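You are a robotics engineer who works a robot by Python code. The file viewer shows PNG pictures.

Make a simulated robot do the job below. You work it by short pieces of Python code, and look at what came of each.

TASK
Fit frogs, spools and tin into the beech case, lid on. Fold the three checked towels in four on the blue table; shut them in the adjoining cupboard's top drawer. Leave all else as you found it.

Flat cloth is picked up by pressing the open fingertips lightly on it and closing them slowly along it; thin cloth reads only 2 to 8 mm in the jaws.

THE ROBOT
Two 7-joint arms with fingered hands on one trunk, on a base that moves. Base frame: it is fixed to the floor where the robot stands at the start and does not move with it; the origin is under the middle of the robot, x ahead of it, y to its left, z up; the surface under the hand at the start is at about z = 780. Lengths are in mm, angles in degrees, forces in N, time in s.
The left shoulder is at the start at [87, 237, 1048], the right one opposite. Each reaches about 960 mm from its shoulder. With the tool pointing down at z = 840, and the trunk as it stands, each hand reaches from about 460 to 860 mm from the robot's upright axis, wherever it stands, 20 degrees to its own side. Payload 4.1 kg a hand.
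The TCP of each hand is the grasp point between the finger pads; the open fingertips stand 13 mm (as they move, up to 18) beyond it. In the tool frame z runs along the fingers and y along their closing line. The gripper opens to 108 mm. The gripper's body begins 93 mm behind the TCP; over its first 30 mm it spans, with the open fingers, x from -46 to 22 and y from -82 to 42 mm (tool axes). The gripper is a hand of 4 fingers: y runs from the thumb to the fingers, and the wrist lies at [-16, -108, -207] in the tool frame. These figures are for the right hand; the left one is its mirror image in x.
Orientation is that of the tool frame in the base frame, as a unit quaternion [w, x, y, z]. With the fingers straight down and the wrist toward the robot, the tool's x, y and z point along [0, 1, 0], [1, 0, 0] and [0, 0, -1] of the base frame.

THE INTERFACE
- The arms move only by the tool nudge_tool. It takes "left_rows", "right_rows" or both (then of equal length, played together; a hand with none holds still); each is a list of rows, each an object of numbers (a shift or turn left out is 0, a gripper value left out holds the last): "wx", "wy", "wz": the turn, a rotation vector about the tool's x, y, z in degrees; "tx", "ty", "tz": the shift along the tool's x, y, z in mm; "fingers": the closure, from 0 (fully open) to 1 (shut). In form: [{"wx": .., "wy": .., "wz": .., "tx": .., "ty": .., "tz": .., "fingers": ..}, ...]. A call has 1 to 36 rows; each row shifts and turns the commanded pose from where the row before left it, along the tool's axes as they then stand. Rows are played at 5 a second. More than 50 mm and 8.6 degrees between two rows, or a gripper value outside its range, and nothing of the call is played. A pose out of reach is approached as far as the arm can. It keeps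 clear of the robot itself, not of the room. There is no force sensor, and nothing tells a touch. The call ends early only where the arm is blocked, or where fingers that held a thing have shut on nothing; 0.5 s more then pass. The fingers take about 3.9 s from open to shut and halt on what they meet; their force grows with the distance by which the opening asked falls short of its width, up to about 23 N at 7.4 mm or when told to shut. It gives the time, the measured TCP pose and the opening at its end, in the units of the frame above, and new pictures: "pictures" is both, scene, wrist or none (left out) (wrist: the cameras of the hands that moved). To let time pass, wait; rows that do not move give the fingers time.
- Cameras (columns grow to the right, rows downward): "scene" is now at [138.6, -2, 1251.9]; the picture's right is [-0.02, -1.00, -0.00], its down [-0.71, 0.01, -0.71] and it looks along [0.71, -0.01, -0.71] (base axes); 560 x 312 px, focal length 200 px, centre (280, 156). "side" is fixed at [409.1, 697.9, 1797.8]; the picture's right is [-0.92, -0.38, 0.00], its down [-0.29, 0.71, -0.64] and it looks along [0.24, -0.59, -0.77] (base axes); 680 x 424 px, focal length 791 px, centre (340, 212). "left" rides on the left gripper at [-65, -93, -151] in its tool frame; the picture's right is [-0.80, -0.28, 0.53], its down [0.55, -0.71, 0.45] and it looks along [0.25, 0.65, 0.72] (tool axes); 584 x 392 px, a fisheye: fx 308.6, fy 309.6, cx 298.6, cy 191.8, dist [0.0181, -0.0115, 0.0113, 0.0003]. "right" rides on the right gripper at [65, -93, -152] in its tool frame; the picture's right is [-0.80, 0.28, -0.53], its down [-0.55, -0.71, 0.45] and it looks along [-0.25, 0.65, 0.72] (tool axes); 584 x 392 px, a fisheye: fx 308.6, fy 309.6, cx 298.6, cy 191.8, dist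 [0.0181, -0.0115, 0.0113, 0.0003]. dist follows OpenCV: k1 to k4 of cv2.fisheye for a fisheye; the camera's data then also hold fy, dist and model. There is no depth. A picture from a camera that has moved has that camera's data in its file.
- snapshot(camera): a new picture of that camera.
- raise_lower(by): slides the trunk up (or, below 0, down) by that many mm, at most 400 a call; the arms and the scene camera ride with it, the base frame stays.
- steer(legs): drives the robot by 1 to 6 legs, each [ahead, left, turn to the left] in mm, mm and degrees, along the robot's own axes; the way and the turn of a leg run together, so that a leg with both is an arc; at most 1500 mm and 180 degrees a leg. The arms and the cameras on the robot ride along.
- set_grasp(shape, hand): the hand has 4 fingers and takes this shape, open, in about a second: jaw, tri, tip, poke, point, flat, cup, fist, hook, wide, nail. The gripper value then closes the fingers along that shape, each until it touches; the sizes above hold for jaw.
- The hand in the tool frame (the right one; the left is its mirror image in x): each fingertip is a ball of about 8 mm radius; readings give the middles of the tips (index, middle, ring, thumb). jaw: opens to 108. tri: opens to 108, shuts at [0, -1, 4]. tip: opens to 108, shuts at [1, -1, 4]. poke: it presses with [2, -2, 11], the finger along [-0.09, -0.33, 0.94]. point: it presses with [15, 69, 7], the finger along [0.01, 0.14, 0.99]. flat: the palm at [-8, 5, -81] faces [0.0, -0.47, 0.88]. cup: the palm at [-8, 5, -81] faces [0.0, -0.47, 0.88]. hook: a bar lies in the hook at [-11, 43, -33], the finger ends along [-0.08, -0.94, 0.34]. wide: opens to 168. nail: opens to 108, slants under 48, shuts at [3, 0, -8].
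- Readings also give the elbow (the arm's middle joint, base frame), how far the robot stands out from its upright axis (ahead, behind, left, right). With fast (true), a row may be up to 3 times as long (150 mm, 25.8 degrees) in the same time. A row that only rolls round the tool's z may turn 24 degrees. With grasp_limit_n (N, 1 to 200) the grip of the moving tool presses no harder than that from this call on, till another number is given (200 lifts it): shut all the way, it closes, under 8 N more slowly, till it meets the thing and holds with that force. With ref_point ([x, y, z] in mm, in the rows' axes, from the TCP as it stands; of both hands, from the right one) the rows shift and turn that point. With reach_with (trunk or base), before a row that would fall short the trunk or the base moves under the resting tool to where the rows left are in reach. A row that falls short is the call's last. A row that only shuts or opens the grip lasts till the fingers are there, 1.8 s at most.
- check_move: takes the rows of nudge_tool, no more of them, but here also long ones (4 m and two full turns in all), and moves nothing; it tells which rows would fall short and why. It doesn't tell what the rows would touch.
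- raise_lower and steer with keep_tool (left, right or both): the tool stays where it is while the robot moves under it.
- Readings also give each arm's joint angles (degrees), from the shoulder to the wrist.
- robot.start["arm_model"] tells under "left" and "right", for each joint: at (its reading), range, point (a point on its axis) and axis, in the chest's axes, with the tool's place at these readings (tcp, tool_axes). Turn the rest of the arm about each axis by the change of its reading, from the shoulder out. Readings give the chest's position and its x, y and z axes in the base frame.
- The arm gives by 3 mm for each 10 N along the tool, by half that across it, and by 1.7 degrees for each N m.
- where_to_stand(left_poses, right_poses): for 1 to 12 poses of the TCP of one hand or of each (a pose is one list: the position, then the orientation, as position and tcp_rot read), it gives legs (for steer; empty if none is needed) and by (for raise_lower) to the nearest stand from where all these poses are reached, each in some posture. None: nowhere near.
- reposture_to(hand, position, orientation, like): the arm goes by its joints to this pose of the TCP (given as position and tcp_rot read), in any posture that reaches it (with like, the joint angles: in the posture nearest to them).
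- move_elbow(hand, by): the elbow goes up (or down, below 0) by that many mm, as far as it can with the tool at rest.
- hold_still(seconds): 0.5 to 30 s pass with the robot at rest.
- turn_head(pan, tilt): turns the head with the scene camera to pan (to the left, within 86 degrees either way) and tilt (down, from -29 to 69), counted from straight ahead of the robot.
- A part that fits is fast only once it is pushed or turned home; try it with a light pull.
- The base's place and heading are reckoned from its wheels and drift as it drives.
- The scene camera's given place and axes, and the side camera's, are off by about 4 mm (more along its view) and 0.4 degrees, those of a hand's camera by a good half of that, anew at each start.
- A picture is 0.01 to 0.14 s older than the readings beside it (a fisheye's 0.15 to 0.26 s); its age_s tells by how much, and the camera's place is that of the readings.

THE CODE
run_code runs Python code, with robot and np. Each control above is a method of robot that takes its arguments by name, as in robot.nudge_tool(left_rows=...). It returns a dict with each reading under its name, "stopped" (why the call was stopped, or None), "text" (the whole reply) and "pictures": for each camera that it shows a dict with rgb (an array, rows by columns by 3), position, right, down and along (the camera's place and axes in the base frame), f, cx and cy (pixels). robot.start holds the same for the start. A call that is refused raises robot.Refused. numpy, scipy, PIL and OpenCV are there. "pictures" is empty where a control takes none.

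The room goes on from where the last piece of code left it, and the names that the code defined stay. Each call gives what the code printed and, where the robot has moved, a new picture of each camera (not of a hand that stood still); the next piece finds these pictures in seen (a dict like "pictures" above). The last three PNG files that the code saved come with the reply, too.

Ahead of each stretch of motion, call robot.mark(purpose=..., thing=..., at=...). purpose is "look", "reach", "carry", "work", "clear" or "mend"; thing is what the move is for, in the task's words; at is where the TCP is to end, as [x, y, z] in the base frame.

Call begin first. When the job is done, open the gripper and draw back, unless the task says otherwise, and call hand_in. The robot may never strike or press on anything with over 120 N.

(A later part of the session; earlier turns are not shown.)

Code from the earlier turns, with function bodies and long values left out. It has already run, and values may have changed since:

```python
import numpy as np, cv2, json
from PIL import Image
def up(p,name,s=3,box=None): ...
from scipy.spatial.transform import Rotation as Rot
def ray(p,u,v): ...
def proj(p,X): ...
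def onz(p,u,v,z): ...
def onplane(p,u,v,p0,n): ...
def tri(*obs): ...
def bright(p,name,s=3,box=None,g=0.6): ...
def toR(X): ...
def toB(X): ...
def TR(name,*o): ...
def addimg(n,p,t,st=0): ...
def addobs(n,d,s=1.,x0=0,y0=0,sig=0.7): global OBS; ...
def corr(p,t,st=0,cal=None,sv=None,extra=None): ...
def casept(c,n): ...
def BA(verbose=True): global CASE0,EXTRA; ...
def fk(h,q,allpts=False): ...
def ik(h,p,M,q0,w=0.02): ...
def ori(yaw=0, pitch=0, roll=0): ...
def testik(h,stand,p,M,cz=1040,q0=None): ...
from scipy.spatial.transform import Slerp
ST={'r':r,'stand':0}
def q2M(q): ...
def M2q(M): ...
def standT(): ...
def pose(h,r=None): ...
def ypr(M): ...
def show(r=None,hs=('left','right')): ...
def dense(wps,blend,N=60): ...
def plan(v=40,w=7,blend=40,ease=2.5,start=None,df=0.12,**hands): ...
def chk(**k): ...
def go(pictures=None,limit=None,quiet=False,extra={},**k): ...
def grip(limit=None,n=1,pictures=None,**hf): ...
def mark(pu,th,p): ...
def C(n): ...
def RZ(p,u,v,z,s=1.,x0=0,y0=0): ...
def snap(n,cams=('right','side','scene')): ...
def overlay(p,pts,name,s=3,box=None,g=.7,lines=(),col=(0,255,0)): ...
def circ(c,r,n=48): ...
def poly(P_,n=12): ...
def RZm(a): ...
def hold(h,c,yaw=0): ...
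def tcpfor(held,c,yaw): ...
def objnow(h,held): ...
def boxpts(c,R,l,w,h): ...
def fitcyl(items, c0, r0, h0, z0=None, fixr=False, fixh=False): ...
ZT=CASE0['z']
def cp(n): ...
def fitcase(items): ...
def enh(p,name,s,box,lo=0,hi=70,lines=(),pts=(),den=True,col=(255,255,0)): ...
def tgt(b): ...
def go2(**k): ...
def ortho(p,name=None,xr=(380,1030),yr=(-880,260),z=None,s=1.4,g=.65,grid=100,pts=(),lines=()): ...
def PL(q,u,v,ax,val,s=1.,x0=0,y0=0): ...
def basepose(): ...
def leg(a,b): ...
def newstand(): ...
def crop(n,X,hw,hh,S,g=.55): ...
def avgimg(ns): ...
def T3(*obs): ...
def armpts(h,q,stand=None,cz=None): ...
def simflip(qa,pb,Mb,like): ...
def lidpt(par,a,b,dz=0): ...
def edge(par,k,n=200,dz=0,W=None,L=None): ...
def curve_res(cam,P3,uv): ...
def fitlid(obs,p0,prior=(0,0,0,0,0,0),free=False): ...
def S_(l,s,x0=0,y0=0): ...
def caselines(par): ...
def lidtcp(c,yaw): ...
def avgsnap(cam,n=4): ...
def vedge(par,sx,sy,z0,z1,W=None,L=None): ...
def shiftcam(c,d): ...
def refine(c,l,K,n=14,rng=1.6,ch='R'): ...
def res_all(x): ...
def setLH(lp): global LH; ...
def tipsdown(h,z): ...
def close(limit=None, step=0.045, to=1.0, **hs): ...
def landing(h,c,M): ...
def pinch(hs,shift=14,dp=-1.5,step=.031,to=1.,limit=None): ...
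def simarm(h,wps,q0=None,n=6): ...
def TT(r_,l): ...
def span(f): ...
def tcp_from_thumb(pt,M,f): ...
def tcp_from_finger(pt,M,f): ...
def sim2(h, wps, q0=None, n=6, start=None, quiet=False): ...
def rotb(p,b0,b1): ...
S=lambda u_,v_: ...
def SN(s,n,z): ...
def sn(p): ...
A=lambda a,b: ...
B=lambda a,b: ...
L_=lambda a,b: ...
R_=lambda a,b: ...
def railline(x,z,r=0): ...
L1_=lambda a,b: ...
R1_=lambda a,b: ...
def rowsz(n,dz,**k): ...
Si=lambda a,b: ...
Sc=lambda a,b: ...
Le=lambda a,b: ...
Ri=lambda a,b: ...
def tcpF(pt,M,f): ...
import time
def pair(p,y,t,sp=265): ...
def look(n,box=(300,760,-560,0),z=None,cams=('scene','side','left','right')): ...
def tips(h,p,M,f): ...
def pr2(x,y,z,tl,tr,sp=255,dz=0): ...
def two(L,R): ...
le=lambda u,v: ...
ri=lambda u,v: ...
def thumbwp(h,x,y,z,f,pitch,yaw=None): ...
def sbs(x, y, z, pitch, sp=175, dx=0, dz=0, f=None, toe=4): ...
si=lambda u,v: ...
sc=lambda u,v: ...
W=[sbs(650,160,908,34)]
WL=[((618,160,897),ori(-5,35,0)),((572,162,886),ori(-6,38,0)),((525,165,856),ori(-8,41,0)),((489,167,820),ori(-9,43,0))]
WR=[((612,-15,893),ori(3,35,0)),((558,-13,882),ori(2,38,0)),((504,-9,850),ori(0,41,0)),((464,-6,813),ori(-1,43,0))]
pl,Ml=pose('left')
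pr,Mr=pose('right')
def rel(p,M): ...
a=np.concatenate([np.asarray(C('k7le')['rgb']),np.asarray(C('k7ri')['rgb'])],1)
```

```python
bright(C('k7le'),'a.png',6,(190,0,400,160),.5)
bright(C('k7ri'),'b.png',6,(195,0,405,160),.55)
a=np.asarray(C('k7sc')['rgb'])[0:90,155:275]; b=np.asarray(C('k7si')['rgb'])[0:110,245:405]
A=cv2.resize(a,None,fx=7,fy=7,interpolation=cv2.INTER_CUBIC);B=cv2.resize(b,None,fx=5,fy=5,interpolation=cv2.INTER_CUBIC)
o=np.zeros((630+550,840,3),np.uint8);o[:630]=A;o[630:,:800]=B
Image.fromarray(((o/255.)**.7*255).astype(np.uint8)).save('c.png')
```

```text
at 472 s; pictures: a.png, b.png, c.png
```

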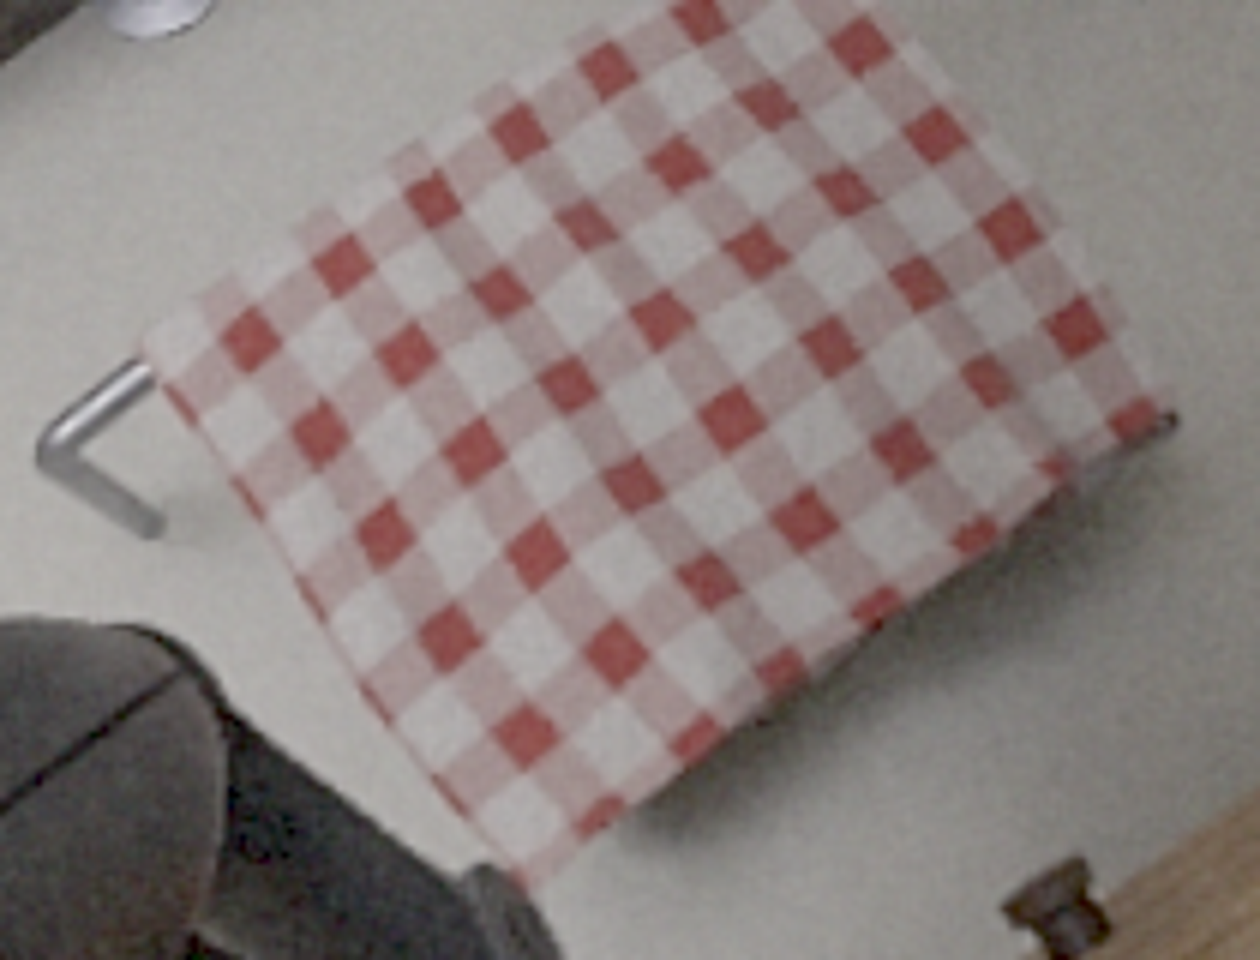

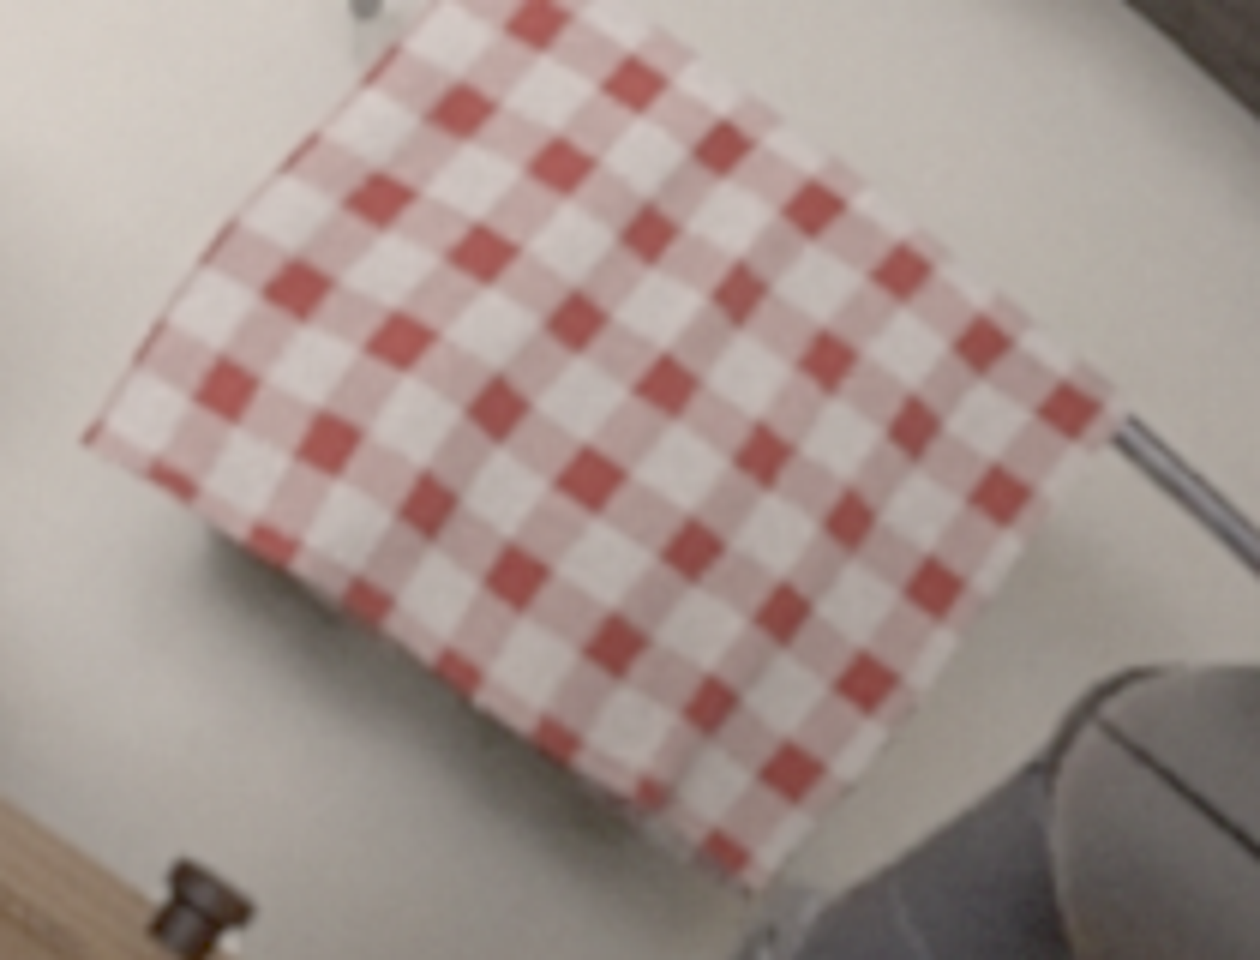

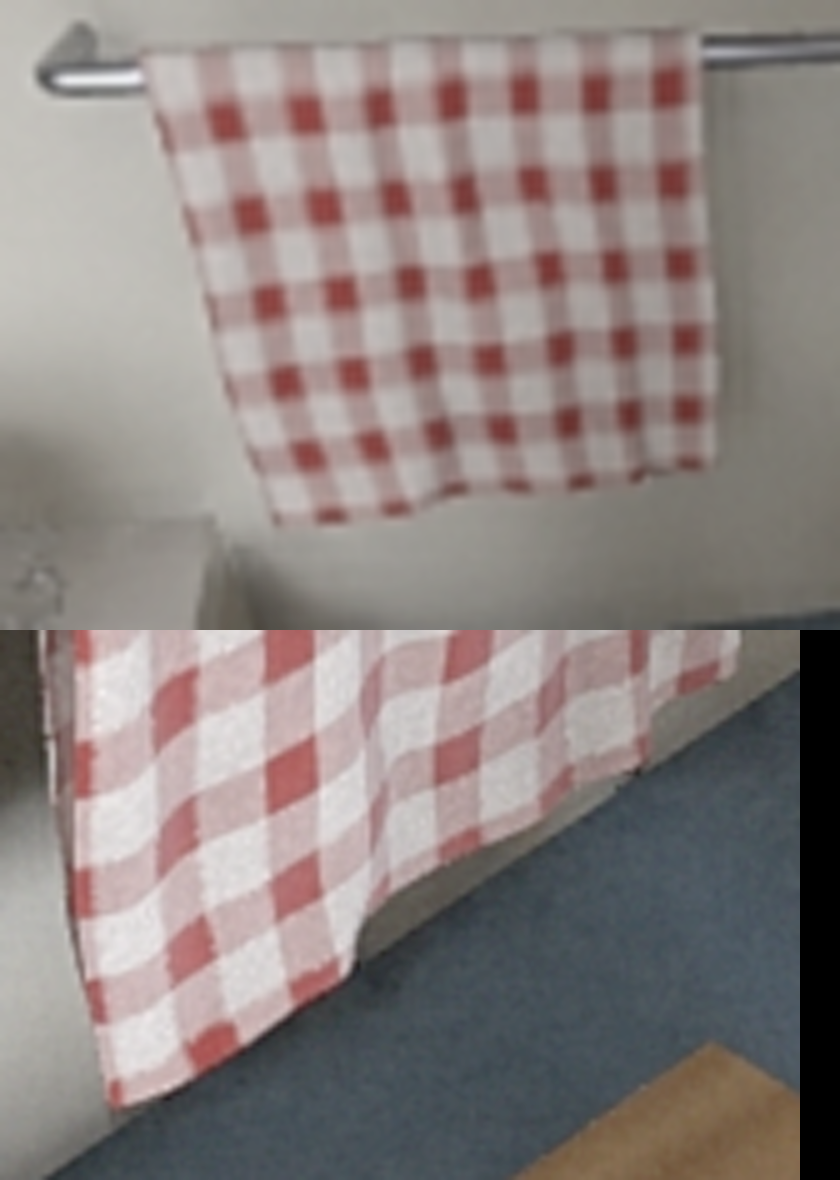

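```python
le=lambda u,v:('k7le',u,v,6,190,0); ri=lambda u,v:('k7ri',u,v,6,195,0); sc=lambda u,v:('k7sc',u,v,7,155,0); si=lambda u,v:('k7si',u,v-630,5,245,0)
print('hem L',T3(le(523,893),ri(82,443),sc(278,527),si(113,1108)))
print('hem R',T3(le(1168,395),ri(755,885),sc(715,468),si(738,672)))
print('sq TL',T3(le(250,340),sc(226,120)),'sq TR',T3(ri(1070,410),sc(668,88)))
print('rail L',T3(le(150,370),sc(143,77)),'rail R',T3(ri(1122,425),sc(702,52)))
for uv in [(143,77),(702,52)]: print(PL(C('k7sc'),*uv,0,873,7,155,0))
b0=np.array(basepose()); cz=ST['r']['chest position'][2]
def rp(c,ang,pitch,sp=226,toe=2):
    c=np.array(c,float); d=RZm(ang)@np.array([0,sp/2,0]); return (c+d,ori(ang-toe,pitch,0)),(c-d,ori(ang+toe,pitch,0))
for b1 in [(-20,-60,-5),(-30,-40,-20)]:
  b1=np.array(b1,float); print('---',b1)
  P=[rp((800,40,1250),0,42),rp((879,40,1198),0,42),rp((760,40,1275),0,38),rp((620,10,1220),-30,20),rp((520,-50,1100),-75,-10),rp((508,-75,1045),-90,-20),rp((508,-200,930),-90,-22),rp((508,-340,808),-90,-24)]
  for i,h in enumerate(('left','right')):
    p0,M0=P[0][i]; pa=rotb(p0,b1,b0); Ma=RZm(b0[2]-b1[2])@M0
    sim2(h,[(b0,cz,pa,Ma)]+[(b1,cz,)+w[i] for w in P])
```

```text
hem L (array([871.6, 192.3, 957.7]), [4.1, 2.7, 3.1, 2.0])
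hem R (array([ 866.6, -102.5,  969.8]), [5.7, 4.7, 1.8, 1.2])
sq TL (array([ 856.8,  153.6, 1182.9]), [0.9, 0.9]) sq TR (array([ 863.5,  -91.9, 1187.2]), [0.2, 0.2])
rail L (array([ 866.7,  190.4, 1202.1]), [1.6, 1.6]) rail R (array([ 874.7, -115.1, 1201.8]), [0.2, 0.2])
[ 873.   193.  1201.3]
[ 873.  -114.6 1202.1]
--- [-20. -60.  -5.]
left [ 548.  291. 1250.] q [ 62.  45. -22. 102.  19. -75.  43.] e 0.0 el [ 168.  471. 1079.] wr [ 329.  311. 1331.]
left [ 800.  153. 1250.] q [ 62.  45. -22. 102.  19. -75.  43.] e 0.0 el [ 423.  340. 1079.] wr [ 582.  177. 1331.]
left [ 879.  153. 1198.] q [ 62.  40. -25.  85.  15. -61.  41.] e 0.0 el [ 433.  311. 1066.] wr [ 661.  177. 1279.]
left [ 760.  153. 1275.] q [ 65.  47. -20. 107.  25. -85.  43.] e 0.0 el [ 425.  346. 1103.] wr [ 548.  177. 1371.]
left [ 676.  108. 1220.] q [ 62.  50. -11. 113.  62. -91.  27.] e 0.0 el [ 411.  369. 1100.] wr [ 539.  213. 1377.]
left [ 629.  -21. 1100.] q [  72.   36.  -27.   97.   84. -104.   -4.] e 0.0 el [ 459.  264. 1112.] wr [ 629.   52. 1323.]
left [ 621.  -75. 1045.] q [  75.   28.  -37.   91.   83. -106.  -15.] e 0.0 el [ 469.  204. 1109.] wr [ 638.  -45. 1276.]
left [ 621. -200.  930.] q [ 75.  12. -48.  75.  72. -95. -17.] e 0.0 el [ 458.  101. 1071.] wr [ 638. -178. 1162.]
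left [ 621. -340.  808.] q [ 89. -17. -73.  21.  90. -69. -35.] e 11.1 el [ 373.  -88. 1102.] wr [ 625. -315. 1042.]
right [ 552.   65. 1250.] q [ 78.   8. -30.  79.  -1. -76.  45.] e 0.0 el [ 183. -148. 1093.] wr [ 334.   37. 1331.]
right [ 800.  -73. 1250.] q [ 78.   8. -30.  79.  -1. -76.  45.] e 0.0 el [ 427. -279. 1093.] wr [ 582.  -97. 1331.]
right [ 879.  -73. 1198.] q [ 79.   6. -33.  59.  -2. -58.  49.] e 0.0 el [ 427. -262. 1100.] wr [ 661.  -97. 1279.]
right [ 760.  -73. 1275.] q [ 80.   8. -28.  85.   3. -86.  43.] e 0.0 el [ 430. -276. 1110.] wr [ 548.  -96. 1372.]
right [ 564.  -88. 1220.] q [  67.  -20.  -17.  101.  -48. -112.   28.] e 57.5 el [ 354. -126. 1007.] wr [ 398.  -36. 1325.]
right [ 411.  -79. 1100.] q [  20.  -20.  -50.  127.  -67. -112.   68.] e 194.2 el [ 171. -155.  823.] wr [ 246.  -63. 1134.]
right [ 395.  -75. 1045.] q [   5.  -20.  -56.  134.  -58. -112.   94.] e 194.7 el [  87. -152.  801.] wr [ 219.  -88. 1099.]
right [ 395. -200.  930.] q [  -1.  -20.  -37.  135.  -56. -112.   78.] e 178.4 el [  63. -158.  795.] wr [ 264. -166. 1061.]
right [ 395. -340.  808.] q [   7.  -20.   -0.  127.  -43. -112.   60.] e 111.4 el [ 111. -178.  795.] wr [ 338. -304. 1004.]
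--- [-30. -40. -20.]
left [ 476.  478. 1250.] q [ 48.  61.  -9. 111.  21. -80.  45.] e 0.0 el [  84.  575. 1073.] wr [ 260.  440. 1331.]
left [ 800.  153. 1250.] q [ 48.  61.  -9. 111.  21. -80.  45.] e 0.0 el [ 449.  354. 1073.] wr [ 582.  177. 1331.]
left [ 879.  153. 1198.] q [ 48.  56. -13.  96.  16. -66.  43.] e 0.0 el [ 458.  329. 1053.] wr [ 661.  177. 1279.]
left [ 760.  153. 1275.] q [ 51.  63.  -8. 115.  28. -90.  45.] e 0.0 el [ 452.  359. 1100.] wr [ 548.  177. 1371.]
left [ 676.  108. 1220.] q [ 47.  64.   4. 120.  66. -94.  30.] e 0.0 el [ 439.  377. 1093.] wr [ 539.  213. 1377.]
left [ 629.  -21. 1100.] q [  61.   51.  -17.  108.   87. -107.    3.] e 0.0 el [ 494.  270. 1094.] wr [ 629.   52. 1323.]
left [ 621.  -75. 1045.] q [  64.   43.  -28.  102.   85. -110.   -8.] e 0.0 el [ 507.  210. 1086.] wr [ 638.  -45. 1276.]
left [ 621. -200.  930.] q [ 65.  28. -41.  89.  70. -99. -10.] e 0.0 el [ 498.  112. 1042.] wr [ 638. -178. 1162.]
left [ 621. -340.  808.] q [ 72.   5. -52.  50.  64. -81. -21.] e 0.0 el [ 446.  -41. 1042.] wr [ 638. -326. 1041.]
right [ 539.  260. 1250.] q [ 88.  -5. -34.  60.   4. -61.  48.] e 0.0 el [ 166.  -42. 1138.] wr [ 336.  178. 1331.]
right [ 800.  -73. 1250.] q [ 88.  -5. -34.  60.   4. -61.  48.] e 0.0 el [ 358. -261. 1138.] wr [ 582.  -97. 1331.]
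right [ 879.  -73. 1198.] q [100. -13. -40.  19.   9. -33.  53.] e 0.0 el [ 347. -187. 1189.] wr [ 661.  -97. 1279.]
right [ 760.  -73. 1275.] q [ 90.  -3. -34.  68.  10. -72.  46.] e 0.0 el [ 360. -273. 1152.] wr [ 548.  -96. 1372.]
right [ 564.  -88. 1220.] q [  75.  -20.  -26.   93.  -25. -112.   43.] e 51.2 el [ 326. -188. 1044.] wr [ 400.  -44. 1337.]
right [ 411.  -79. 1100.] q [  27.  -20.  -54.  123.  -48. -112.   76.] e 193.3 el [ 159. -185.  838.] wr [ 249.  -81. 1141.]
right [ 395.  -75. 1045.] q [  13.  -20.  -58.  128.  -42. -112.   98.] e 193.5 el [  90. -168.  809.] wr [ 229.  -96. 1104.]
right [ 395. -200.  930.] q [   6.  -20.  -41.  126.  -46. -112.   80.] e 177.6 el [  61. -166.  801.] wr [ 268. -171. 1062.]
right [ 395. -340.  808.] q [  13.  -20.  -10.  115.  -38. -112.   63.] e 110.4 el [ 100. -192.  806.] wr [ 341. -309. 1006.]
at 472 s; pictures: none, as the robot has not moved
```

```python
LIM=np.array([[-66,170],[-23,147],[-147,147],[2,144],[-164,164],[-115,115],[-172,172]],float)
def runpath(h,b,cz,P,q0,n=3):
    q=np.array(q0,float); p0,M0=P[0]; q,e,pts=testik(h,b,p0,M0,cz,q); em=e; Q=[q.copy()]; E=[pts[3]]
    if e>2: return 99,np.array(Q),np.array(E)
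    for p1,M1 in P[1:]:
        sl=Slerp([0,1],Rot.from_matrix([M0,M1]))
        for t in np.linspace(0,1,n+1)[1:]:
            q,e,pts=testik(h,b,p0+(p1-p0)*t,sl(t).as_matrix(),cz,q); em=max(em,e); Q.append(q.copy()); E.append(pts[3])
            if e>2: return 99,np.array(Q),np.array(E)
        p0,M0=p1,M1
    return em,np.array(Q),np.array(E)
P=[rp((820,39,1255),0,42,236),rp((876,39,1198),0,42,236),rp((760,39,1275),0,38,236),rp((640,10,1220),-30,20,236),rp((530,-50,1100),-75,0,236),rp((513,-75,1045),-90,-5,236),rp((513,-200,930),-90,-12,236),rp((513,-338,808),-90,-18,236)]
seeds=[[60,20,-30,90,0,-70,45],[80,50,-60,100,20,-60,70],[100,60,-90,100,40,-50,90],[110,40,-100,80,50,-50,100],[120,70,-120,90,60,-40,110]]
t0=time.time()
for b in [(60,100,-35),(60,40,-35),(40,60,-25),(70,130,-45),(70,60,-45),(20,0,-20)]:
  for cz in (1147,):
    for i,h in enumerate(('left','right')):
        out=[]
        for s in seeds:
            em,Q,E=runpath(h,np.array(b,float),cz,[w[i] for w in P],s)
            if em<2:
                mg=np.minimum(Q-LIM[:,0],LIM[:,1]-Q).min(0); out.append((round(mg.min()),int(mg.argmin()),Q[0].round().tolist(),E[0].round().tolist()))
            else: out.append(('x',len(Q)))
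        print(b,cz,h,out)
print(time.time()-t0)
```

```text
(60, 100, -35) 1147 left [(3, 5, [47.0, 47.0, 5.0, 127.0, 3.0, -109.0, 32.0], [623.0, 293.0, 1018.0]), (3, 3, [73.0, 103.0, -60.0, 133.0, 31.0, -81.0, 91.0], [522.0, 507.0, 1275.0]), (3, 3, [100.0, 105.0, -90.0, 134.0, 30.0, -79.0, 93.0], [513.0, 507.0, 1293.0]), (3, 2, [110.0, 105.0, -101.0, 134.0, 29.0, -78.0, 94.0], [511.0, 507.0, 1298.0]), (3, 2, [126.0, 105.0, -119.0, 133.0, 28.0, -77.0, 96.0], [506.0, 507.0, 1307.0])]
(60, 100, -35) 1147 right [(3, 5, [85.0, -3.0, -35.0, 73.0, 15.0, -61.0, 40.0], [373.0, -230.0, 1121.0]), (3, 5, [98.0, 13.0, -64.0, 76.0, 28.0, -50.0, 67.0], [349.0, -299.0, 1219.0]), (3, 6, [111.0, 20.0, -86.0, 77.0, 31.0, -40.0, 89.0], [326.0, -301.0, 1305.0]), (3, 6, [115.0, 21.0, -93.0, 77.0, 31.0, -36.0, 97.0], [319.0, -293.0, 1330.0]), (3, 6, [121.0, 21.0, -104.0, 77.0, 29.0, -31.0, 109.0], [309.0, -275.0, 1364.0])]
(60, 40, -35) 1147 left [(3, 5, [42.0, 49.0, 15.0, 129.0, 9.0, -108.0, 27.0], [613.0, 266.0, 1009.0]), (3, 5, [30.0, 71.0, 9.0, 131.0, 23.0, -98.0, 53.0], [577.0, 398.0, 1076.0]), (3, 3, [99.0, 114.0, -90.0, 135.0, 29.0, -71.0, 90.0], [465.0, 489.0, 1282.0]), ('x', 8), ('x', 8)]
(60, 40, -35) 1147 right [('x', 20), ('x', 20), ('x', 20), ('x', 20), ('x', 20)]
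(40, 60, -25) 1147 left [(3, 5, [51.0, 44.0, -3.0, 120.0, 7.0, -100.0, 35.0], [573.0, 317.0, 1028.0]), (9, 3, [71.0, 89.0, -54.0, 125.0, 28.0, -78.0, 83.0], [498.0, 490.0, 1239.0]), (9, 3, [100.0, 94.0, -91.0, 126.0, 28.0, -71.0, 93.0], [471.0, 494.0, 1300.0]), (9, 3, [111.0, 94.0, -104.0, 126.0, 28.0, -69.0, 96.0], [463.0, 492.0, 1318.0]), (9, 3, [127.0, 93.0, -123.0, 125.0, 27.0, -66.0, 101.0], [451.0, 486.0, 1345.0])]
(40, 60, -25) 1147 right [('x', 20), ('x', 20), ('x', 20), ('x', 20), ('x', 20)]
(70, 130, -45) 1147 left [(3, 1, [55.0, 31.0, 25.0, 128.0, -19.0, -112.0, -1.0], [634.0, 117.0, 1008.0]), ('x', 7), ('x', 7), ('x', 7), ('x', 7)]
(70, 130, -45) 1147 right [(3, 5, [90.0, -10.0, -35.0, 65.0, 20.0, -53.0, 37.0], [341.0, -198.0, 1141.0]), (3, 5, [102.0, 4.0, -64.0, 68.0, 32.0, -42.0, 63.0], [317.0, -255.0, 1226.0]), (4, 6, [113.0, 10.0, -85.0, 68.0, 35.0, -31.0, 85.0], [299.0, -255.0, 1300.0]), (7, 6, [117.0, 11.0, -92.0, 68.0, 34.0, -28.0, 93.0], [293.0, -248.0, 1320.0]), (8, 2, [122.0, 11.0, -101.0, 68.0, 31.0, -23.0, 105.0], [287.0, -234.0, 1345.0])]
(70, 60, -45) 1147 left [('x', 8), ('x', 8), ('x', 7), ('x', 7), ('x', 7)]
(70, 60, -45) 1147 right [(3, 5, [93.0, -16.0, -36.0, 62.0, 15.0, -55.0, 42.0], [350.0, -227.0, 1146.0]), (3, 5, [105.0, -2.0, -64.0, 66.0, 29.0, -46.0, 68.0], [333.0, -283.0, 1230.0]), (3, 6, [117.0, 4.0, -85.0, 67.0, 34.0, -36.0, 89.0], [314.0, -283.0, 1306.0]), (3, 6, [121.0, 5.0, -91.0, 67.0, 35.0, -32.0, 96.0], [307.0, -275.0, 1328.0]), (3, 6, [127.0, 6.0, -101.0, 67.0, 34.0, -27.0, 109.0], [298.0, -257.0, 1357.0])]
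(20, 0, -20) 1147 left [(3, 5, [51.0, 46.0, -3.0, 115.0, 12.0, -92.0, 35.0], [527.0, 312.0, 1033.0]), (15, 3, [70.0, 88.0, -54.0, 119.0, 29.0, -69.0, 80.0], [444.0, 465.0, 1233.0]), (14, 3, [99.0, 93.0, -91.0, 119.0, 28.0, -61.0, 91.0], [418.0, 465.0, 1297.0]), (14, 3, [109.0, 93.0, -104.0, 119.0, 27.0, -59.0, 94.0], [411.0, 462.0, 1316.0]), (15, 3, [125.0, 92.0, -123.0, 119.0, 25.0, -56.0, 100.0], [400.0, 455.0, 1344.0])]
(20, 0, -20) 1147 right [('x', 20), ('x', 20), ('x', 20), ('x', 20), ('x', 20)]
26.478704690933228
at 472 s; pictures: none, as the robot has not moved
```

```python
def tob(w,ba,bb): # same pose relative to the base, seen from stand bb instead of ba
    return (rotb(np.array(w[0],float),np.array(ba,float),np.array(bb,float)),RZm(bb[2]-ba[2])@w[1])
B1=np.array((-20,20,-8.)); cz=1147
t0=time.time()
for b in [(0,200,-55),(40,200,-60),(-20,150,-50),(40,260,-65),(0,120,-55),(60,150,-60)]:
    b=np.array(b,float)
    for i,h in enumerate(('left','right')):
        pre=[rp((600,39,1150),0,42,236),rp((820,39,1255),0,42,236),rp((876,39,1198),0,42,236),rp((760,39,1275),0,38,236),rp((640,60,1250),-15,32,236)]
        lay=[rp((513,-60,1200),-88,25,236),rp((513,-75,1045),-90,5,236),rp((513,-200,930),-90,-5,236),rp((513,-338,808),-90,-15,236)]
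        PP=[tob(w[i],B1,b) for w in pre]+[w[i] for w in lay]
        out=[]
        for s in seeds[:3]:
            em,Q,E=runpath(h,b,cz,PP,s)
            if em<2:
                mg=np.minimum(Q-LIM[:,0],LIM[:,1]-Q).min(0); out.append((round(mg.min()),int(mg.argmin()),int(np.minimum(Q-LIM[:,0],LIM[:,1]-Q).min(1).argmin()),E[-1].round().tolist()))
            else: out.append(('x',len(Q)))
        print(b,h,out,tob(lay[0][i],b,B1)[0].round())
print(time.time()-t0)
```

```text
[  0. 200. -55.] left [(3, 5, 14, [488.0, 12.0, 998.0]), (3, 5, 15, [488.0, 12.0, 998.0]), ('x', 1)] [ 597.  307. 1200.]
[  0. 200. -55.] right [('x', 14), (3, 5, 12, [72.0, -329.0, 1189.0]), (3, 5, 14, [72.0, -329.0, 1189.0])] [ 443.  129. 1200.]
[ 40. 200. -60.] left [(3, 5, 13, [538.0, 27.0, 959.0]), (3, 5, 13, [538.0, 27.0, 959.0]), ('x', 1)] [ 545.  328. 1200.]
[ 40. 200. -60.] right [('x', 14), (3, 5, 12, [73.0, -330.0, 1190.0]), (3, 5, 14, [73.0, -330.0, 1190.0])] [ 407.  137. 1200.]
[-20. 150. -50.] left [(3, 5, 14, [477.0, 5.0, 991.0]), (3, 5, 14, [477.0, 5.0, 991.0]), ('x', 1)] [ 601.  303. 1200.]
[-20. 150. -50.] right [('x', 14), (3, 5, 12, [94.0, -371.0, 1213.0]), (3, 5, 14, [94.0, -371.0, 1213.0])] [ 432.  139. 1200.]
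[ 40. 260. -65.] left [(3, 5, 13, [523.0, 26.0, 985.0]), (3, 5, 14, [523.0, 26.0, 985.0]), ('x', 1)] [ 567.  344. 1200.]
[ 40. 260. -65.] right [('x', 14), (3, 5, 12, [57.0, -256.0, 1156.0]), (3, 5, 15, [57.0, -256.0, 1156.0])] [ 445.  141. 1200.]
[  0. 120. -55.] left [(3, 5, 14, [516.0, 14.0, 944.0]), (3, 5, 13, [516.0, 14.0, 944.0]), ('x', 1)] [ 539.  361. 1200.]
[  0. 120. -55.] right [('x', 14), (3, 5, 12, [103.0, -384.0, 1219.0]), (3, 5, 14, [103.0, -384.0, 1219.0])] [ 384.  183. 1200.]
[ 60. 150. -60.] left [(3, 5, 16, [570.0, 27.0, 928.0]), (3, 5, 16, [570.0, 27.0, 928.0]), ('x', 1)] [ 494.  343. 1200.]
[ 60. 150. -60.] right [('x', 14), (3, 5, 12, [97.0, -375.0, 1214.0]), (3, 5, 14, [97.0, -375.0, 1214.0])] [ 355.  152. 1200.]
16.768207788467407
at 472 s; pictures: none, as the robot has not moved
```

```python
t0=time.time()
for b in [(0,200,-55),(40,160,-58),(20,100,-55)]:
    b=np.array(b,float)
    for i,h in enumerate(('left','right')):
        pre=[rp((600,39,1150),0,42,236),rp((820,39,1255),0,36,236),rp((876,39,1198),0,34,236),rp((760,39,1275),0,40,236),rp((640,60,1200),-15,40,236)]
        layA=[rp((513,-75,1045),-90,15,236),rp((513,-200,930),-90,-3,236),rp((513,-338,808),-90,-15,236)]
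        layB=[rp((513,-375,1045),-90,30,236),rp((513,-240,930),-90,30,236),rp((513,-100,808),-90,34,236)]
        for nm,lay in (('A',layA),('B',layB)):
          PP=[tob(w[i],B1,b) for w in pre]+[w[i] for w in lay]
          out=[]
          for s in seeds[:3]:
            em,Q,E=runpath(h,b,cz,PP,s)
            if em<2:
                mg=np.minimum(Q-LIM[:,0],LIM[:,1]-Q).min(0); out.append((round(mg.min()),int(mg.argmin()),int(np.minimum(Q-LIM[:,0],LIM[:,1]-Q).min(1).argmin()),E[-1].round().tolist()))
            else: out.append(('x',len(Q)))
          print(b,nm,h,out,PP[4][0].round())
print(time.time()-t0)
```

```text
[  0. 200. -55.] A left [(3, 3, 0, [487.0, 12.0, 998.0]), (3, 3, 0, [487.0, 12.0, 998.0]), ('x', 1)] [ 584. -200. 1200.]
[  0. 200. -55.] B left [(3, 3, 0, [421.0, 335.0, 815.0]), (3, 3, 0, [422.0, 335.0, 815.0]), ('x', 1)] [ 584. -200. 1200.]
[  0. 200. -55.] A right [('x', 14), (3, 5, 12, [61.0, -337.0, 1161.0]), (3, 5, 13, [61.0, -337.0, 1161.0])] [ 375. -311. 1200.]
[  0. 200. -55.] B right [('x', 22), ('x', 22), ('x', 22)] [ 375. -311. 1200.]
[ 40. 160. -58.] A left [(3, 3, 0, [535.0, 18.0, 934.0]), (3, 3, 0, [535.0, 18.0, 935.0]), ('x', 1)] [ 602. -270. 1200.]
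[ 40. 160. -58.] B left [(3, 3, 0, [423.0, 333.0, 807.0]), (3, 3, 0, [424.0, 333.0, 807.0]), ('x', 1)] [ 602. -270. 1200.]
[ 40. 160. -58.] A right [('x', 14), (3, 5, 12, [76.0, -378.0, 1174.0]), (3, 5, 14, [76.0, -378.0, 1174.0])] [ 388. -370. 1200.]
[ 40. 160. -58.] B right [('x', 20), ('x', 21), ('x', 21)] [ 388. -370. 1200.]
[ 20. 100. -55.] A left [(3, 3, 0, [523.0, 8.0, 919.0]), (3, 3, 0, [523.0, 8.0, 919.0]), ('x', 1)] [ 604. -300. 1200.]
[ 20. 100. -55.] B left [(3, 3, 0, [390.0, 294.0, 806.0]), (3, 3, 0, [391.0, 295.0, 806.0]), ('x', 1)] [ 604. -300. 1200.]
[ 20. 100. -55.] A right [('x', 14), (3, 5, 12, [100.0, -424.0, 1186.0]), (3, 5, 14, [100.0, -424.0, 1186.0])] [ 395. -411. 1200.]
[ 20. 100. -55.] B right [('x', 17), ('x', 20), ('x', 20)] [ 395. -411. 1200.]
14.82071328163147
at 472 s; pictures: none, as the robot has not moved
```

```python
b0=np.array(basepose()); B1=np.array((-35,60,-6.)); B2=np.array((10,170,-55.))
hov=rp((790,39,1262),0,42,236)
pre=[hov,rp((876,39,1198),0,42,236),rp((845,39,1243),0,42,236),rp((760,39,1272),0,44,236),rp((640,130,1190),-18,42,236)]
layA=[rp((513,-75,1045),-90,15,236),rp((513,-200,930),-90,-3,236),rp((513,-338,808),-90,-15,236)]
for i,h in enumerate(('left','right')):
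    w0=tob(hov[i],B1,b0)
    q=sim2(h,[(b0,cz,pose(h)[0]+[10,0,120],ori(0,42,0)),(b0,cz)+w0])
    for q0 in ([q] if h=='left' else [q,[98,13,-64,76,28,-50,67],[105,25,-80,80,30,-45,85]]):
        print('..')
        wps=[(B1,cz)+w[i] for w in pre]+[(B2,cz)+tob(pre[-1][i],B1,B2)]+[(B2,cz)+w[i] for w in layA]
        sim2(h,wps,q0=q0,start=(B1,cz)+hov[i],n=4)
```

```text
left [406. 182. 989.] q [ 29.  26. -34. 123. -21. -78.  52.] e 0.0 el [ 45. 413. 855.] wr [ 187.  198. 1070.]
left [ 553.  189. 1262.] q [ 68.  29. -22.  96.   6. -82.  40.] e 0.0 el [ 205.  362. 1072.] wr [ 334.  205. 1343.]
..
left [ 790.  157. 1262.] q [ 68.  29. -22.  96.   6. -82.  40.] e 0.0 el [ 449.  342. 1072.] wr [ 572.  181. 1343.]
left [ 876.  157. 1198.] q [ 67.  26. -24.  78.   4. -65.  42.] e 0.0 el [ 447.  329. 1059.] wr [ 658.  181. 1279.]
left [ 845.  157. 1243.] q [ 69.  28. -23.  84.   6. -72.  40.] e 0.0 el [ 451.  333. 1078.] wr [ 627.  181. 1324.]
left [ 760.  157. 1272.] q [ 67.  29. -22. 102.   5. -86.  41.] e 0.0 el [ 446.  347. 1066.] wr [ 539.  181. 1346.]
left [ 676.  242. 1190.] q [ 45.  39.  -5. 125.  30. -79.  29.] e 0.0 el [367. 462. 975.] wr [ 476.  332. 1271.]
left [ 614. -247. 1190.] q [ 45.  39.  -5. 125.  30. -79.  29.] e 0.0 el [577. 131. 976.] wr [ 551.  -37. 1271.]
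left [ 631.  -75. 1045.] q [ 22.  53.  17. 127.  78. -90.   3.] e 0.0 el [580. 297. 958.] wr [ 653.   82. 1217.]
left [ 631. -200.  930.] q [ 38.  44. -13. 108.  61. -92.   2.] e 0.0 el [581. 179. 960.] wr [ 651. -103. 1142.]
left [ 631. -338.  808.] q [ 55.  27. -31.  66.  52. -81.  -7.] e 0.0 el [530.  29. 984.] wr [ 649. -288. 1036.]
right [380.  -2. 984.] q [ 35.  13. -45. 117. -27. -79.  52.] e 0.0 el [  30. -240.  851.] wr [ 161.  -18. 1066.]
right [ 561.  -47. 1262.] q [ 74.  19. -25.  86.   9. -74.  38.] e 0.0 el [ 179. -226. 1087.] wr [ 344.  -78. 1343.]
..
right [ 790.  -79. 1262.] q [ 74.  19. -25.  86.   9. -74.  38.] e 0.0 el [ 402. -245. 1087.] wr [ 572. -103. 1343.]
right [ 876.  -79. 1198.] q [ 75.  16. -28.  65.   6. -55.  39.] e 0.0 el [ 406. -219. 1086.] wr [ 658. -103. 1279.]
right [ 845.  -79. 1243.] q [ 76.  17. -26.  73.   8. -63.  38.] e 0.0 el [ 407. -229. 1100.] wr [ 627. -103. 1324.]
right [ 760.  -79. 1272.] q [ 72.  20. -24.  93.   7. -78.  39.] e 0.0 el [ 399. -253. 1077.] wr [ 539. -103. 1346.]
right [ 604.   18. 1190.] q [  66.    2.  -38.  109.  -25. -112.   48.] e 0.0 el [ 379. -142. 1006.] wr [ 389.   63. 1271.]
right [ 397. -340. 1190.] q [  61.  -10.  -29.  106.  -37. -104.   35.] e 0.0 el [ 156. -210.  972.] wr [ 290. -148. 1271.]
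right [ 395.  -75. 1045.] q [  31.  -20.  -65.  110.  -55. -112.   64.] e 121.1 el [ 95. -67. 847.] wr [ 267.   51. 1107.]
right [ 395. -200.  930.] q [  30.  -20.  -42.  102.  -36. -112.   64.] e 106.2 el [ 95. -77. 849.] wr [ 324. -100. 1091.]
right [ 395. -338.  808.] q [  41.  -18.  -17.   78.  -20. -109.   60.] e 46.5 el [ 120. -133.  884.] wr [ 377. -288. 1036.]
..
right [ 790.  -79. 1262.] q [ 87.  42. -60.  90.  25. -63.  69.] e 0.0 el [ 376. -346. 1208.] wr [ 572. -103. 1343.]
right [ 876.  -79. 1198.] q [ 85.  33. -64.  69.  20. -48.  69.] e 0.0 el [ 398. -296. 1175.] wr [ 658. -103. 1279.]
right [ 845.  -79. 1243.] q [ 88.  36. -62.  77.  24. -55.  67.] e 0.0 el [ 391. -314. 1200.] wr [ 627. -103. 1324.]
right [ 760.  -79. 1272.] q [ 86.  44. -60.  97.  23. -67.  72.] e 0.0 el [ 368. -362. 1208.] wr [ 539. -103. 1346.]
right [ 604.   18. 1190.] q [  99.   34.  -79.  120.   26. -112.  106.] e 0.0 el [ 392. -278. 1261.] wr [ 389.   63. 1271.]
right [ 397. -340. 1190.] q [ 113.   37.  -94.  122.   37. -103.  119.] e 0.0 el [  22. -347. 1344.] wr [ 290. -148. 1271.]
right [ 395.  -75. 1045.] q [ 124.    4.  -83.  111.   93. -112.  160.] e 0.0 el [ 189. -180. 1341.] wr [ 373.   82. 1217.]
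right [ 395. -200.  930.] q [105.  18. -94. 112.  77. -94. 148.] e 0.0 el [ 128. -311. 1259.] wr [ 376. -103. 1142.]
right [ 395. -338.  808.] q [  90.   25. -100.   95.   70.  -75.  127.] e 0.0 el [  71. -367. 1169.] wr [ 377. -288. 1036.]
..
right [ 790.  -79. 1262.] q [100.  48. -82.  91.  29. -55.  85.] e 0.0 el [ 353. -357. 1286.] wr [ 572. -103. 1343.]
right [ 876.  -79. 1198.] q [ 95.  37. -84.  70.  24. -43.  85.] e 0.0 el [ 389. -306. 1236.] wr [ 658. -103. 1279.]
right [ 845.  -79. 1243.] q [ 99.  42. -84.  78.  29. -47.  83.] e 0.0 el [ 374. -324. 1267.] wr [ 627. -103. 1324.]
right [ 760.  -79. 1272.] q [100.  51. -82.  98.  26. -59.  88.] e 0.0 el [ 341. -374. 1290.] wr [ 539. -103. 1346.]
right [ 604.   18. 1190.] q [ 103.   36.  -84.  121.   30. -110.  110.] e 0.0 el [ 385. -278. 1287.] wr [ 389.   63. 1271.]
right [ 397. -340. 1190.] q [ 113.   37.  -94.  122.   37. -103.  119.] e 0.0 el [  22. -347. 1344.] wr [ 290. -148. 1271.]
right [ 395.  -75. 1045.] q [ 124.    4.  -83.  111.   93. -112.  160.] e 0.0 el [ 189. -180. 1341.] wr [ 373.   82. 1217.]
right [ 395. -200.  930.] q [105.  18. -94. 112.  77. -94. 148.] e 0.0 el [ 128. -311. 1259.] wr [ 376. -103. 1142.]
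right [ 395. -338.  808.] q [  90.   25. -100.   95.   70.  -75.  127.] e 0.0 el [  71. -367. 1169.] wr [ 377. -288. 1036.]
at 472 s; pictures: none, as the robot has not moved
```

```python
RX=lambda a: Rot.from_euler('x',a,degrees=True).as_matrix()
def rq(c,ang,L,R,sp=236):
    # L,R: (yaw,pitch,tilt toward +Y')
    c=np.array(c,float); d=RZm(ang)@np.array([0,sp/2,0])
    return (c+d,RX(L[2])@ori(L[0],L[1],0)),(c-d,RX(R[2])@ori(R[0],R[1],0))
print((RX(20)@ori(0,0,0))[:,2])
for B1 in [np.array((-20,0,-15.)),np.array((0,20,-22.))]:
  print('-----',B1)
  hov=rp((800,39,1262),0,42,236)
  PP=[hov,rp((876,39,1198),0,42,236),rp((845,39,1243),0,42,236),rp((760,39,1272),0,42,236),
    rq((630,0,1180),-40,(-38,30,0),(-18,34,0)),rq((513,-70,1048),-90,(-78,15,0),(-42,28,18)),rq((513,-200,930),-90,(-82,5,8),(-46,18,24)),rq((513,-338,808),-90,(-85,0,18),(-50,10,26))]
  for i,h in enumerate(('left','right')):
    w0=tob(hov[i],B1,b0)
    q=sim2(h,[(b0,cz,pose(h)[0]+[10,0,120],ori(0,42,0)),(b0,cz)+w0],quiet=True)
    for q0 in ([q] if h=='left' else [q,[98,13,-64,76,28,-50,67]]):
        print('..')
        sim2(h,[(B1,cz)+w[i] for w in PP],q0=q0,start=(B1,cz)+hov[i],n=4)
```

```text
[ 0.   0.3 -0.9]
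----- [-20.   0. -15.]
..
left [ 800.  157. 1262.] q [ 57.  44. -11. 107.  13. -86.  37.] e 0.0 el [ 477.  326. 1055.] wr [ 582.  181. 1343.]
left [ 876.  157. 1198.] q [ 55.  41. -13.  94.   9. -71.  37.] e 0.0 el [ 472.  315. 1029.] wr [ 658.  181. 1279.]
left [ 845.  157. 1243.] q [ 58.  43. -12.  99.  12. -78.  37.] e 0.0 el [ 479.  318. 1052.] wr [ 627.  181. 1324.]
left [ 760.  157. 1272.] q [ 57.  45. -10. 114.  14. -93.  38.] e 0.0 el [ 475.  331. 1056.] wr [ 542.  181. 1353.]
left [ 706.   90. 1180.] q [ 48.  43.   1. 120.  51. -87.  20.] e 0.0 el [ 449.  350. 1006.] wr [ 560.  225. 1305.]
left [ 631.  -70. 1048.] q [ 50.  32. -13. 112.  72. -88.  -3.] e 0.0 el [459. 276. 978.] wr [ 614.   88. 1220.]
left [ 631. -200.  930.] q [ 59.  19. -34.  91.  59. -87.  -6.] e 0.0 el [469. 160. 989.] wr [ 630. -102. 1143.]
left [ 631. -338.  808.] q [ 80.  -9. -50.  28.  64. -70. -24.] e 0.1 el [ 405.  -48. 1072.] wr [ 638. -298. 1039.]
..
right [ 800.  -79. 1262.] q [ 82.   5. -31.  73.   5. -68.  43.] e 0.0 el [ 389. -260. 1115.] wr [ 582. -103. 1343.]
right [ 876.  -79. 1198.] q [ 84.   1. -34.  51.   3. -50.  46.] e 0.0 el [ 389. -232. 1120.] wr [ 658. -103. 1279.]
right [ 845.  -79. 1243.] q [ 85.   3. -32.  60.   6. -58.  44.] e 0.0 el [ 390. -244. 1128.] wr [ 627. -103. 1324.]
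right [ 760.  -79. 1272.] q [ 80.   5. -30.  83.   5. -76.  43.] e 0.0 el [ 386. -270. 1104.] wr [ 542. -103. 1353.]
right [ 554.  -90. 1180.] q [  61.  -20.  -27.  111.  -38. -112.   26.] e 0.0 el [ 320. -134.  972.] wr [ 354.  -42. 1291.]
right [ 395.  -70. 1048.] q [  21.  -20.  -59.  129.  -65. -112.   50.] e 63.1 el [ 151. -123.  823.] wr [ 209.  -23. 1134.]
right [ 395. -200.  930.] q [  10.  -20.  -34.  137.  -47. -112.   41.] e 50.3 el [ 107. -126.  804.] wr [ 253. -163. 1101.]
right [ 395. -338.  808.] q [  10.  -15.    0.  131.  -21. -108.   31.] e 11.0 el [ 102. -175.  788.] wr [ 291. -330. 1018.]
..
right [ 800.  -79. 1262.] q [ 95.  23. -64.  78.  24. -61.  71.] e 0.0 el [ 377. -344. 1219.] wr [ 582. -103. 1343.]
right [ 876.  -79. 1198.] q [ 93.  14. -67.  56.  20. -46.  71.] e 0.0 el [ 390. -291. 1188.] wr [ 658. -103. 1279.]
right [ 845.  -79. 1243.] q [ 95.  18. -66.  65.  23. -53.  70.] e 0.0 el [ 385. -314. 1212.] wr [ 627. -103. 1324.]
right [ 760.  -79. 1272.] q [ 94.  27. -63.  88.  24. -68.  73.] e 0.0 el [ 370. -366. 1224.] wr [ 542. -103. 1353.]
right [ 554.  -90. 1180.] q [ 102.   33.  -76.  127.   38. -112.  109.] e 0.0 el [ 351. -384. 1280.] wr [ 354.  -42. 1291.]
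right [ 395.  -70. 1048.] q [ 115.   25.  -83.  141.   82. -112.  169.] e 23.3 el [ 349. -305. 1342.] wr [ 267.    8. 1224.]
right [ 395. -200.  930.] q [  78.   42.  -80.  141.   58. -112.  151.] e 58.0 el [ 312. -482. 1137.] wr [ 347. -140. 1131.]
right [ 395. -338.  808.] q [  10.  -15.    0.  131.  -21. -108.   31.] e 52.6 el [ 102. -175.  788.] wr [ 291. -330. 1018.]
----- [  0.  20. -22.]
..
left [ 800.  157. 1262.] q [ 52.  49.  -4. 115.  13. -93.  37.] e 0.0 el [ 517.  327. 1044.] wr [ 582.  181. 1343.]
left [ 876.  157. 1198.] q [ 47.  46.  -6. 103.   8. -77.  37.] e 0.0 el [ 506.  323. 1011.] wr [ 658.  181. 1279.]
left [ 845.  157. 1243.] q [ 51.  48.  -5. 108.  11. -85.  37.] e 0.0 el [ 516.  323. 1037.] wr [ 627.  181. 1324.]
left [ 760.  157. 1272.] q [  52.   49.   -3.  122.   14. -100.   38.] e 0.0 el [ 518.  329. 1049.] wr [ 542.  181. 1353.]
left [ 706.   90. 1180.] q [ 43.  44.  10. 128.  50. -95.  23.] e 0.0 el [491. 335. 988.] wr [ 560.  225. 1305.]
left [ 631.  -70. 1048.] q [ 44.  33.  -5. 121.  69. -94.   2.] e 0.0 el [490. 264. 952.] wr [ 614.   88. 1220.]
left [ 631. -200.  930.] q [ 53.  22. -29. 100.  55. -92.  -1.] e 0.0 el [497. 157. 961.] wr [ 630. -102. 1142.]
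left [ 631. -338.  808.] q [ 68.   1. -44.  52.  52. -79. -12.] e 0.0 el [ 458.   -7. 1016.] wr [ 638. -298. 1039.]
..
right [ 800.  -79. 1262.] q [ 84.  -0. -32.  72.   7. -66.  43.] e 0.0 el [ 378. -254. 1119.] wr [ 582. -103. 1343.]
right [ 876.  -79. 1198.] q [ 87.  -4. -35.  49.   6. -47.  45.] e 0.0 el [ 380. -221. 1127.] wr [ 658. -103. 1279.]
right [ 845.  -79. 1243.] q [ 87.  -2. -33.  59.   8. -56.  43.] e 0.0 el [ 380. -236. 1134.] wr [ 627. -103. 1324.]
right [ 760.  -79. 1272.] q [ 82.   1. -31.  82.   7. -74.  42.] e 0.0 el [ 376. -266. 1108.] wr [ 542. -103. 1353.]
right [ 554.  -90. 1180.] q [  61.  -20.  -32.  112.  -33. -112.   29.] e 3.4 el [ 320. -150.  972.] wr [ 354.  -44. 1287.]
right [ 395.  -70. 1048.] q [  20.  -20.  -64.  130.  -62. -112.   50.] e 63.5 el [ 149. -121.  820.] wr [ 208.  -22. 1132.]
right [ 395. -200.  930.] q [  10.  -20.  -37.  137.  -44. -112.   40.] e 50.3 el [ 108. -118.  804.] wr [ 254. -163. 1101.]
right [ 395. -338.  808.] q [  11.  -15.   -4.  129.  -18. -108.   30.] e 11.1 el [ 105. -168.  790.] wr [ 291. -330. 1018.]
..
right [ 800.  -79. 1262.] q [ 97.  18. -64.  76.  25. -58.  71.] e 0.0 el [ 364. -334. 1222.] wr [ 582. -103. 1343.]
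right [ 876.  -79. 1198.] q [ 95.   8. -68.  53.  22. -43.  70.] e 0.0 el [ 379. -276. 1191.] wr [ 658. -103. 1279.]
right [ 845.  -79. 1243.] q [ 97.  13. -66.  63.  25. -50.  69.] e 0.0 el [ 373. -301. 1215.] wr [ 627. -103. 1324.]
right [ 760.  -79. 1272.] q [ 96.  22. -63.  86.  25. -65.  72.] e 0.0 el [ 356. -358. 1227.] wr [ 542. -103. 1353.]
right [ 554.  -90. 1180.] q [ 100.   27.  -72.  126.   34. -112.  104.] e 0.0 el [ 341. -381. 1254.] wr [ 354.  -42. 1291.]
right [ 395.  -70. 1048.] q [ 116.   20.  -82.  141.   81. -112.  169.] e 22.1 el [ 337. -299. 1341.] wr [ 267.   15. 1221.]
right [ 395. -200.  930.] q [  74.   38.  -78.  141.   52. -112.  143.] e 52.9 el [ 278. -488. 1109.] wr [ 340. -151. 1130.]
right [ 395. -338.  808.] q [  19.   39.  -39.  137.   19. -102.   93.] e 43.9 el [  30. -486.  866.] wr [ 291. -330. 1018.]
at 472 s; pictures: none, as the robot has not moved
```

```python
def clear_el(E):
    c=1e9
    for e in E:
        # counter
        d=np.linalg.norm([max(403-e[0],0),max(254-e[1],0),max(e[2]-911,0)]); c=min(c,d-60)
        d=np.hypot(max(np.hypot(e[0]-603,e[1]-437)-86,0),max(e[2]-1065,0)); c=min(c,d-60)
        d=np.linalg.norm([max(403-e[0],0),max(e[2]-845,0)]); c=min(c,d-60)
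    return c
res=[];t0=time.time()
for bx,by,bh in [(-120,60,-35),(-170,0,-30),(-100,100,-45),(-170,60,-40),(-200,-60,-25),(-60,140,-50),(-150,140,-50),(-220,20,-35)]:
    b=np.array((bx,by,bh),float)
    for yl,yr in [(-75,-70)]:
        lay=[rq((513,-70,1048),-90,(yl,15,5),(yr,10,28)),rq((513,-200,930),-90,(yl,10,12),(yr,8,28)),rq((513,-338,808),-90,(yl,8,22),(yr,6,28))]
        line=[]
        for i,h in enumerate(('left','right')):
            best=None
            for s in seeds[:4]:
                em,Q,E=runpath(h,b,cz,[w[i] for w in lay],s)
                if em<2:
                    mg=np.minimum(Q-LIM[:,0],LIM[:,1]-Q).min(0); sc_=min(mg.min(),clear_el(E)/2)
                    if best is None or sc_>best[0]: best=(round(sc_),int(mg.argmin()),Q[0].round().tolist(),E[0].round().tolist())
            line.append(best)
        print(b,line)
print(time.time()-t0)
```

```text
[-120.   60.  -35.] [(33, 3, [79.0, 83.0, -73.0, 106.0, 100.0, -40.0, 0.0], [427.0, 365.0, 1240.0]), (24, 6, [123.0, 20.0, -91.0, 106.0, 98.0, -76.0, 148.0], [128.0, -300.0, 1376.0])]
[-170.    0.  -30.] [None, (24, 6, [121.0, 14.0, -89.0, 95.0, 99.0, -81.0, 147.0], [128.0, -309.0, 1353.0])]
[-100.  100.  -45.] [(30, 3, [58.0, 93.0, -53.0, 114.0, 92.0, -42.0, 10.0], [463.0, 384.0, 1223.0]), (30, 6, [123.0, 16.0, -88.0, 104.0, 96.0, -75.0, 142.0], [98.0, -278.0, 1368.0])]
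[-170.   60.  -40.] [None, (32, 1, [120.0, 9.0, -86.0, 90.0, 96.0, -80.0, 138.0], [86.0, -276.0, 1335.0])]
[-200.  -60.  -25.] [None, (23, 6, [114.0, 9.0, -81.0, 86.0, 92.0, -91.0, 148.0], [147.0, -332.0, 1302.0])]
[-60. 140. -50.] [(21, 3, [66.0, 100.0, -65.0, 123.0, 83.0, -37.0, 23.0], [506.0, 400.0, 1253.0]), (32, 6, [123.0, 19.0, -88.0, 110.0, 95.0, -73.0, 140.0], [90.0, -265.0, 1377.0])]
[-150.  140.  -50.] [None, (31, 1, [119.0, 8.0, -85.0, 88.0, 93.0, -78.0, 128.0], [49.0, -233.0, 1326.0])]
[-220.   20.  -35.] [None, (28, 1, [117.0, 5.0, -85.0, 78.0, 94.0, -84.0, 135.0], [78.0, -274.0, 1309.0])]
12.110171556472778
at 472 s; pictures: none, as the robot has not moved
```

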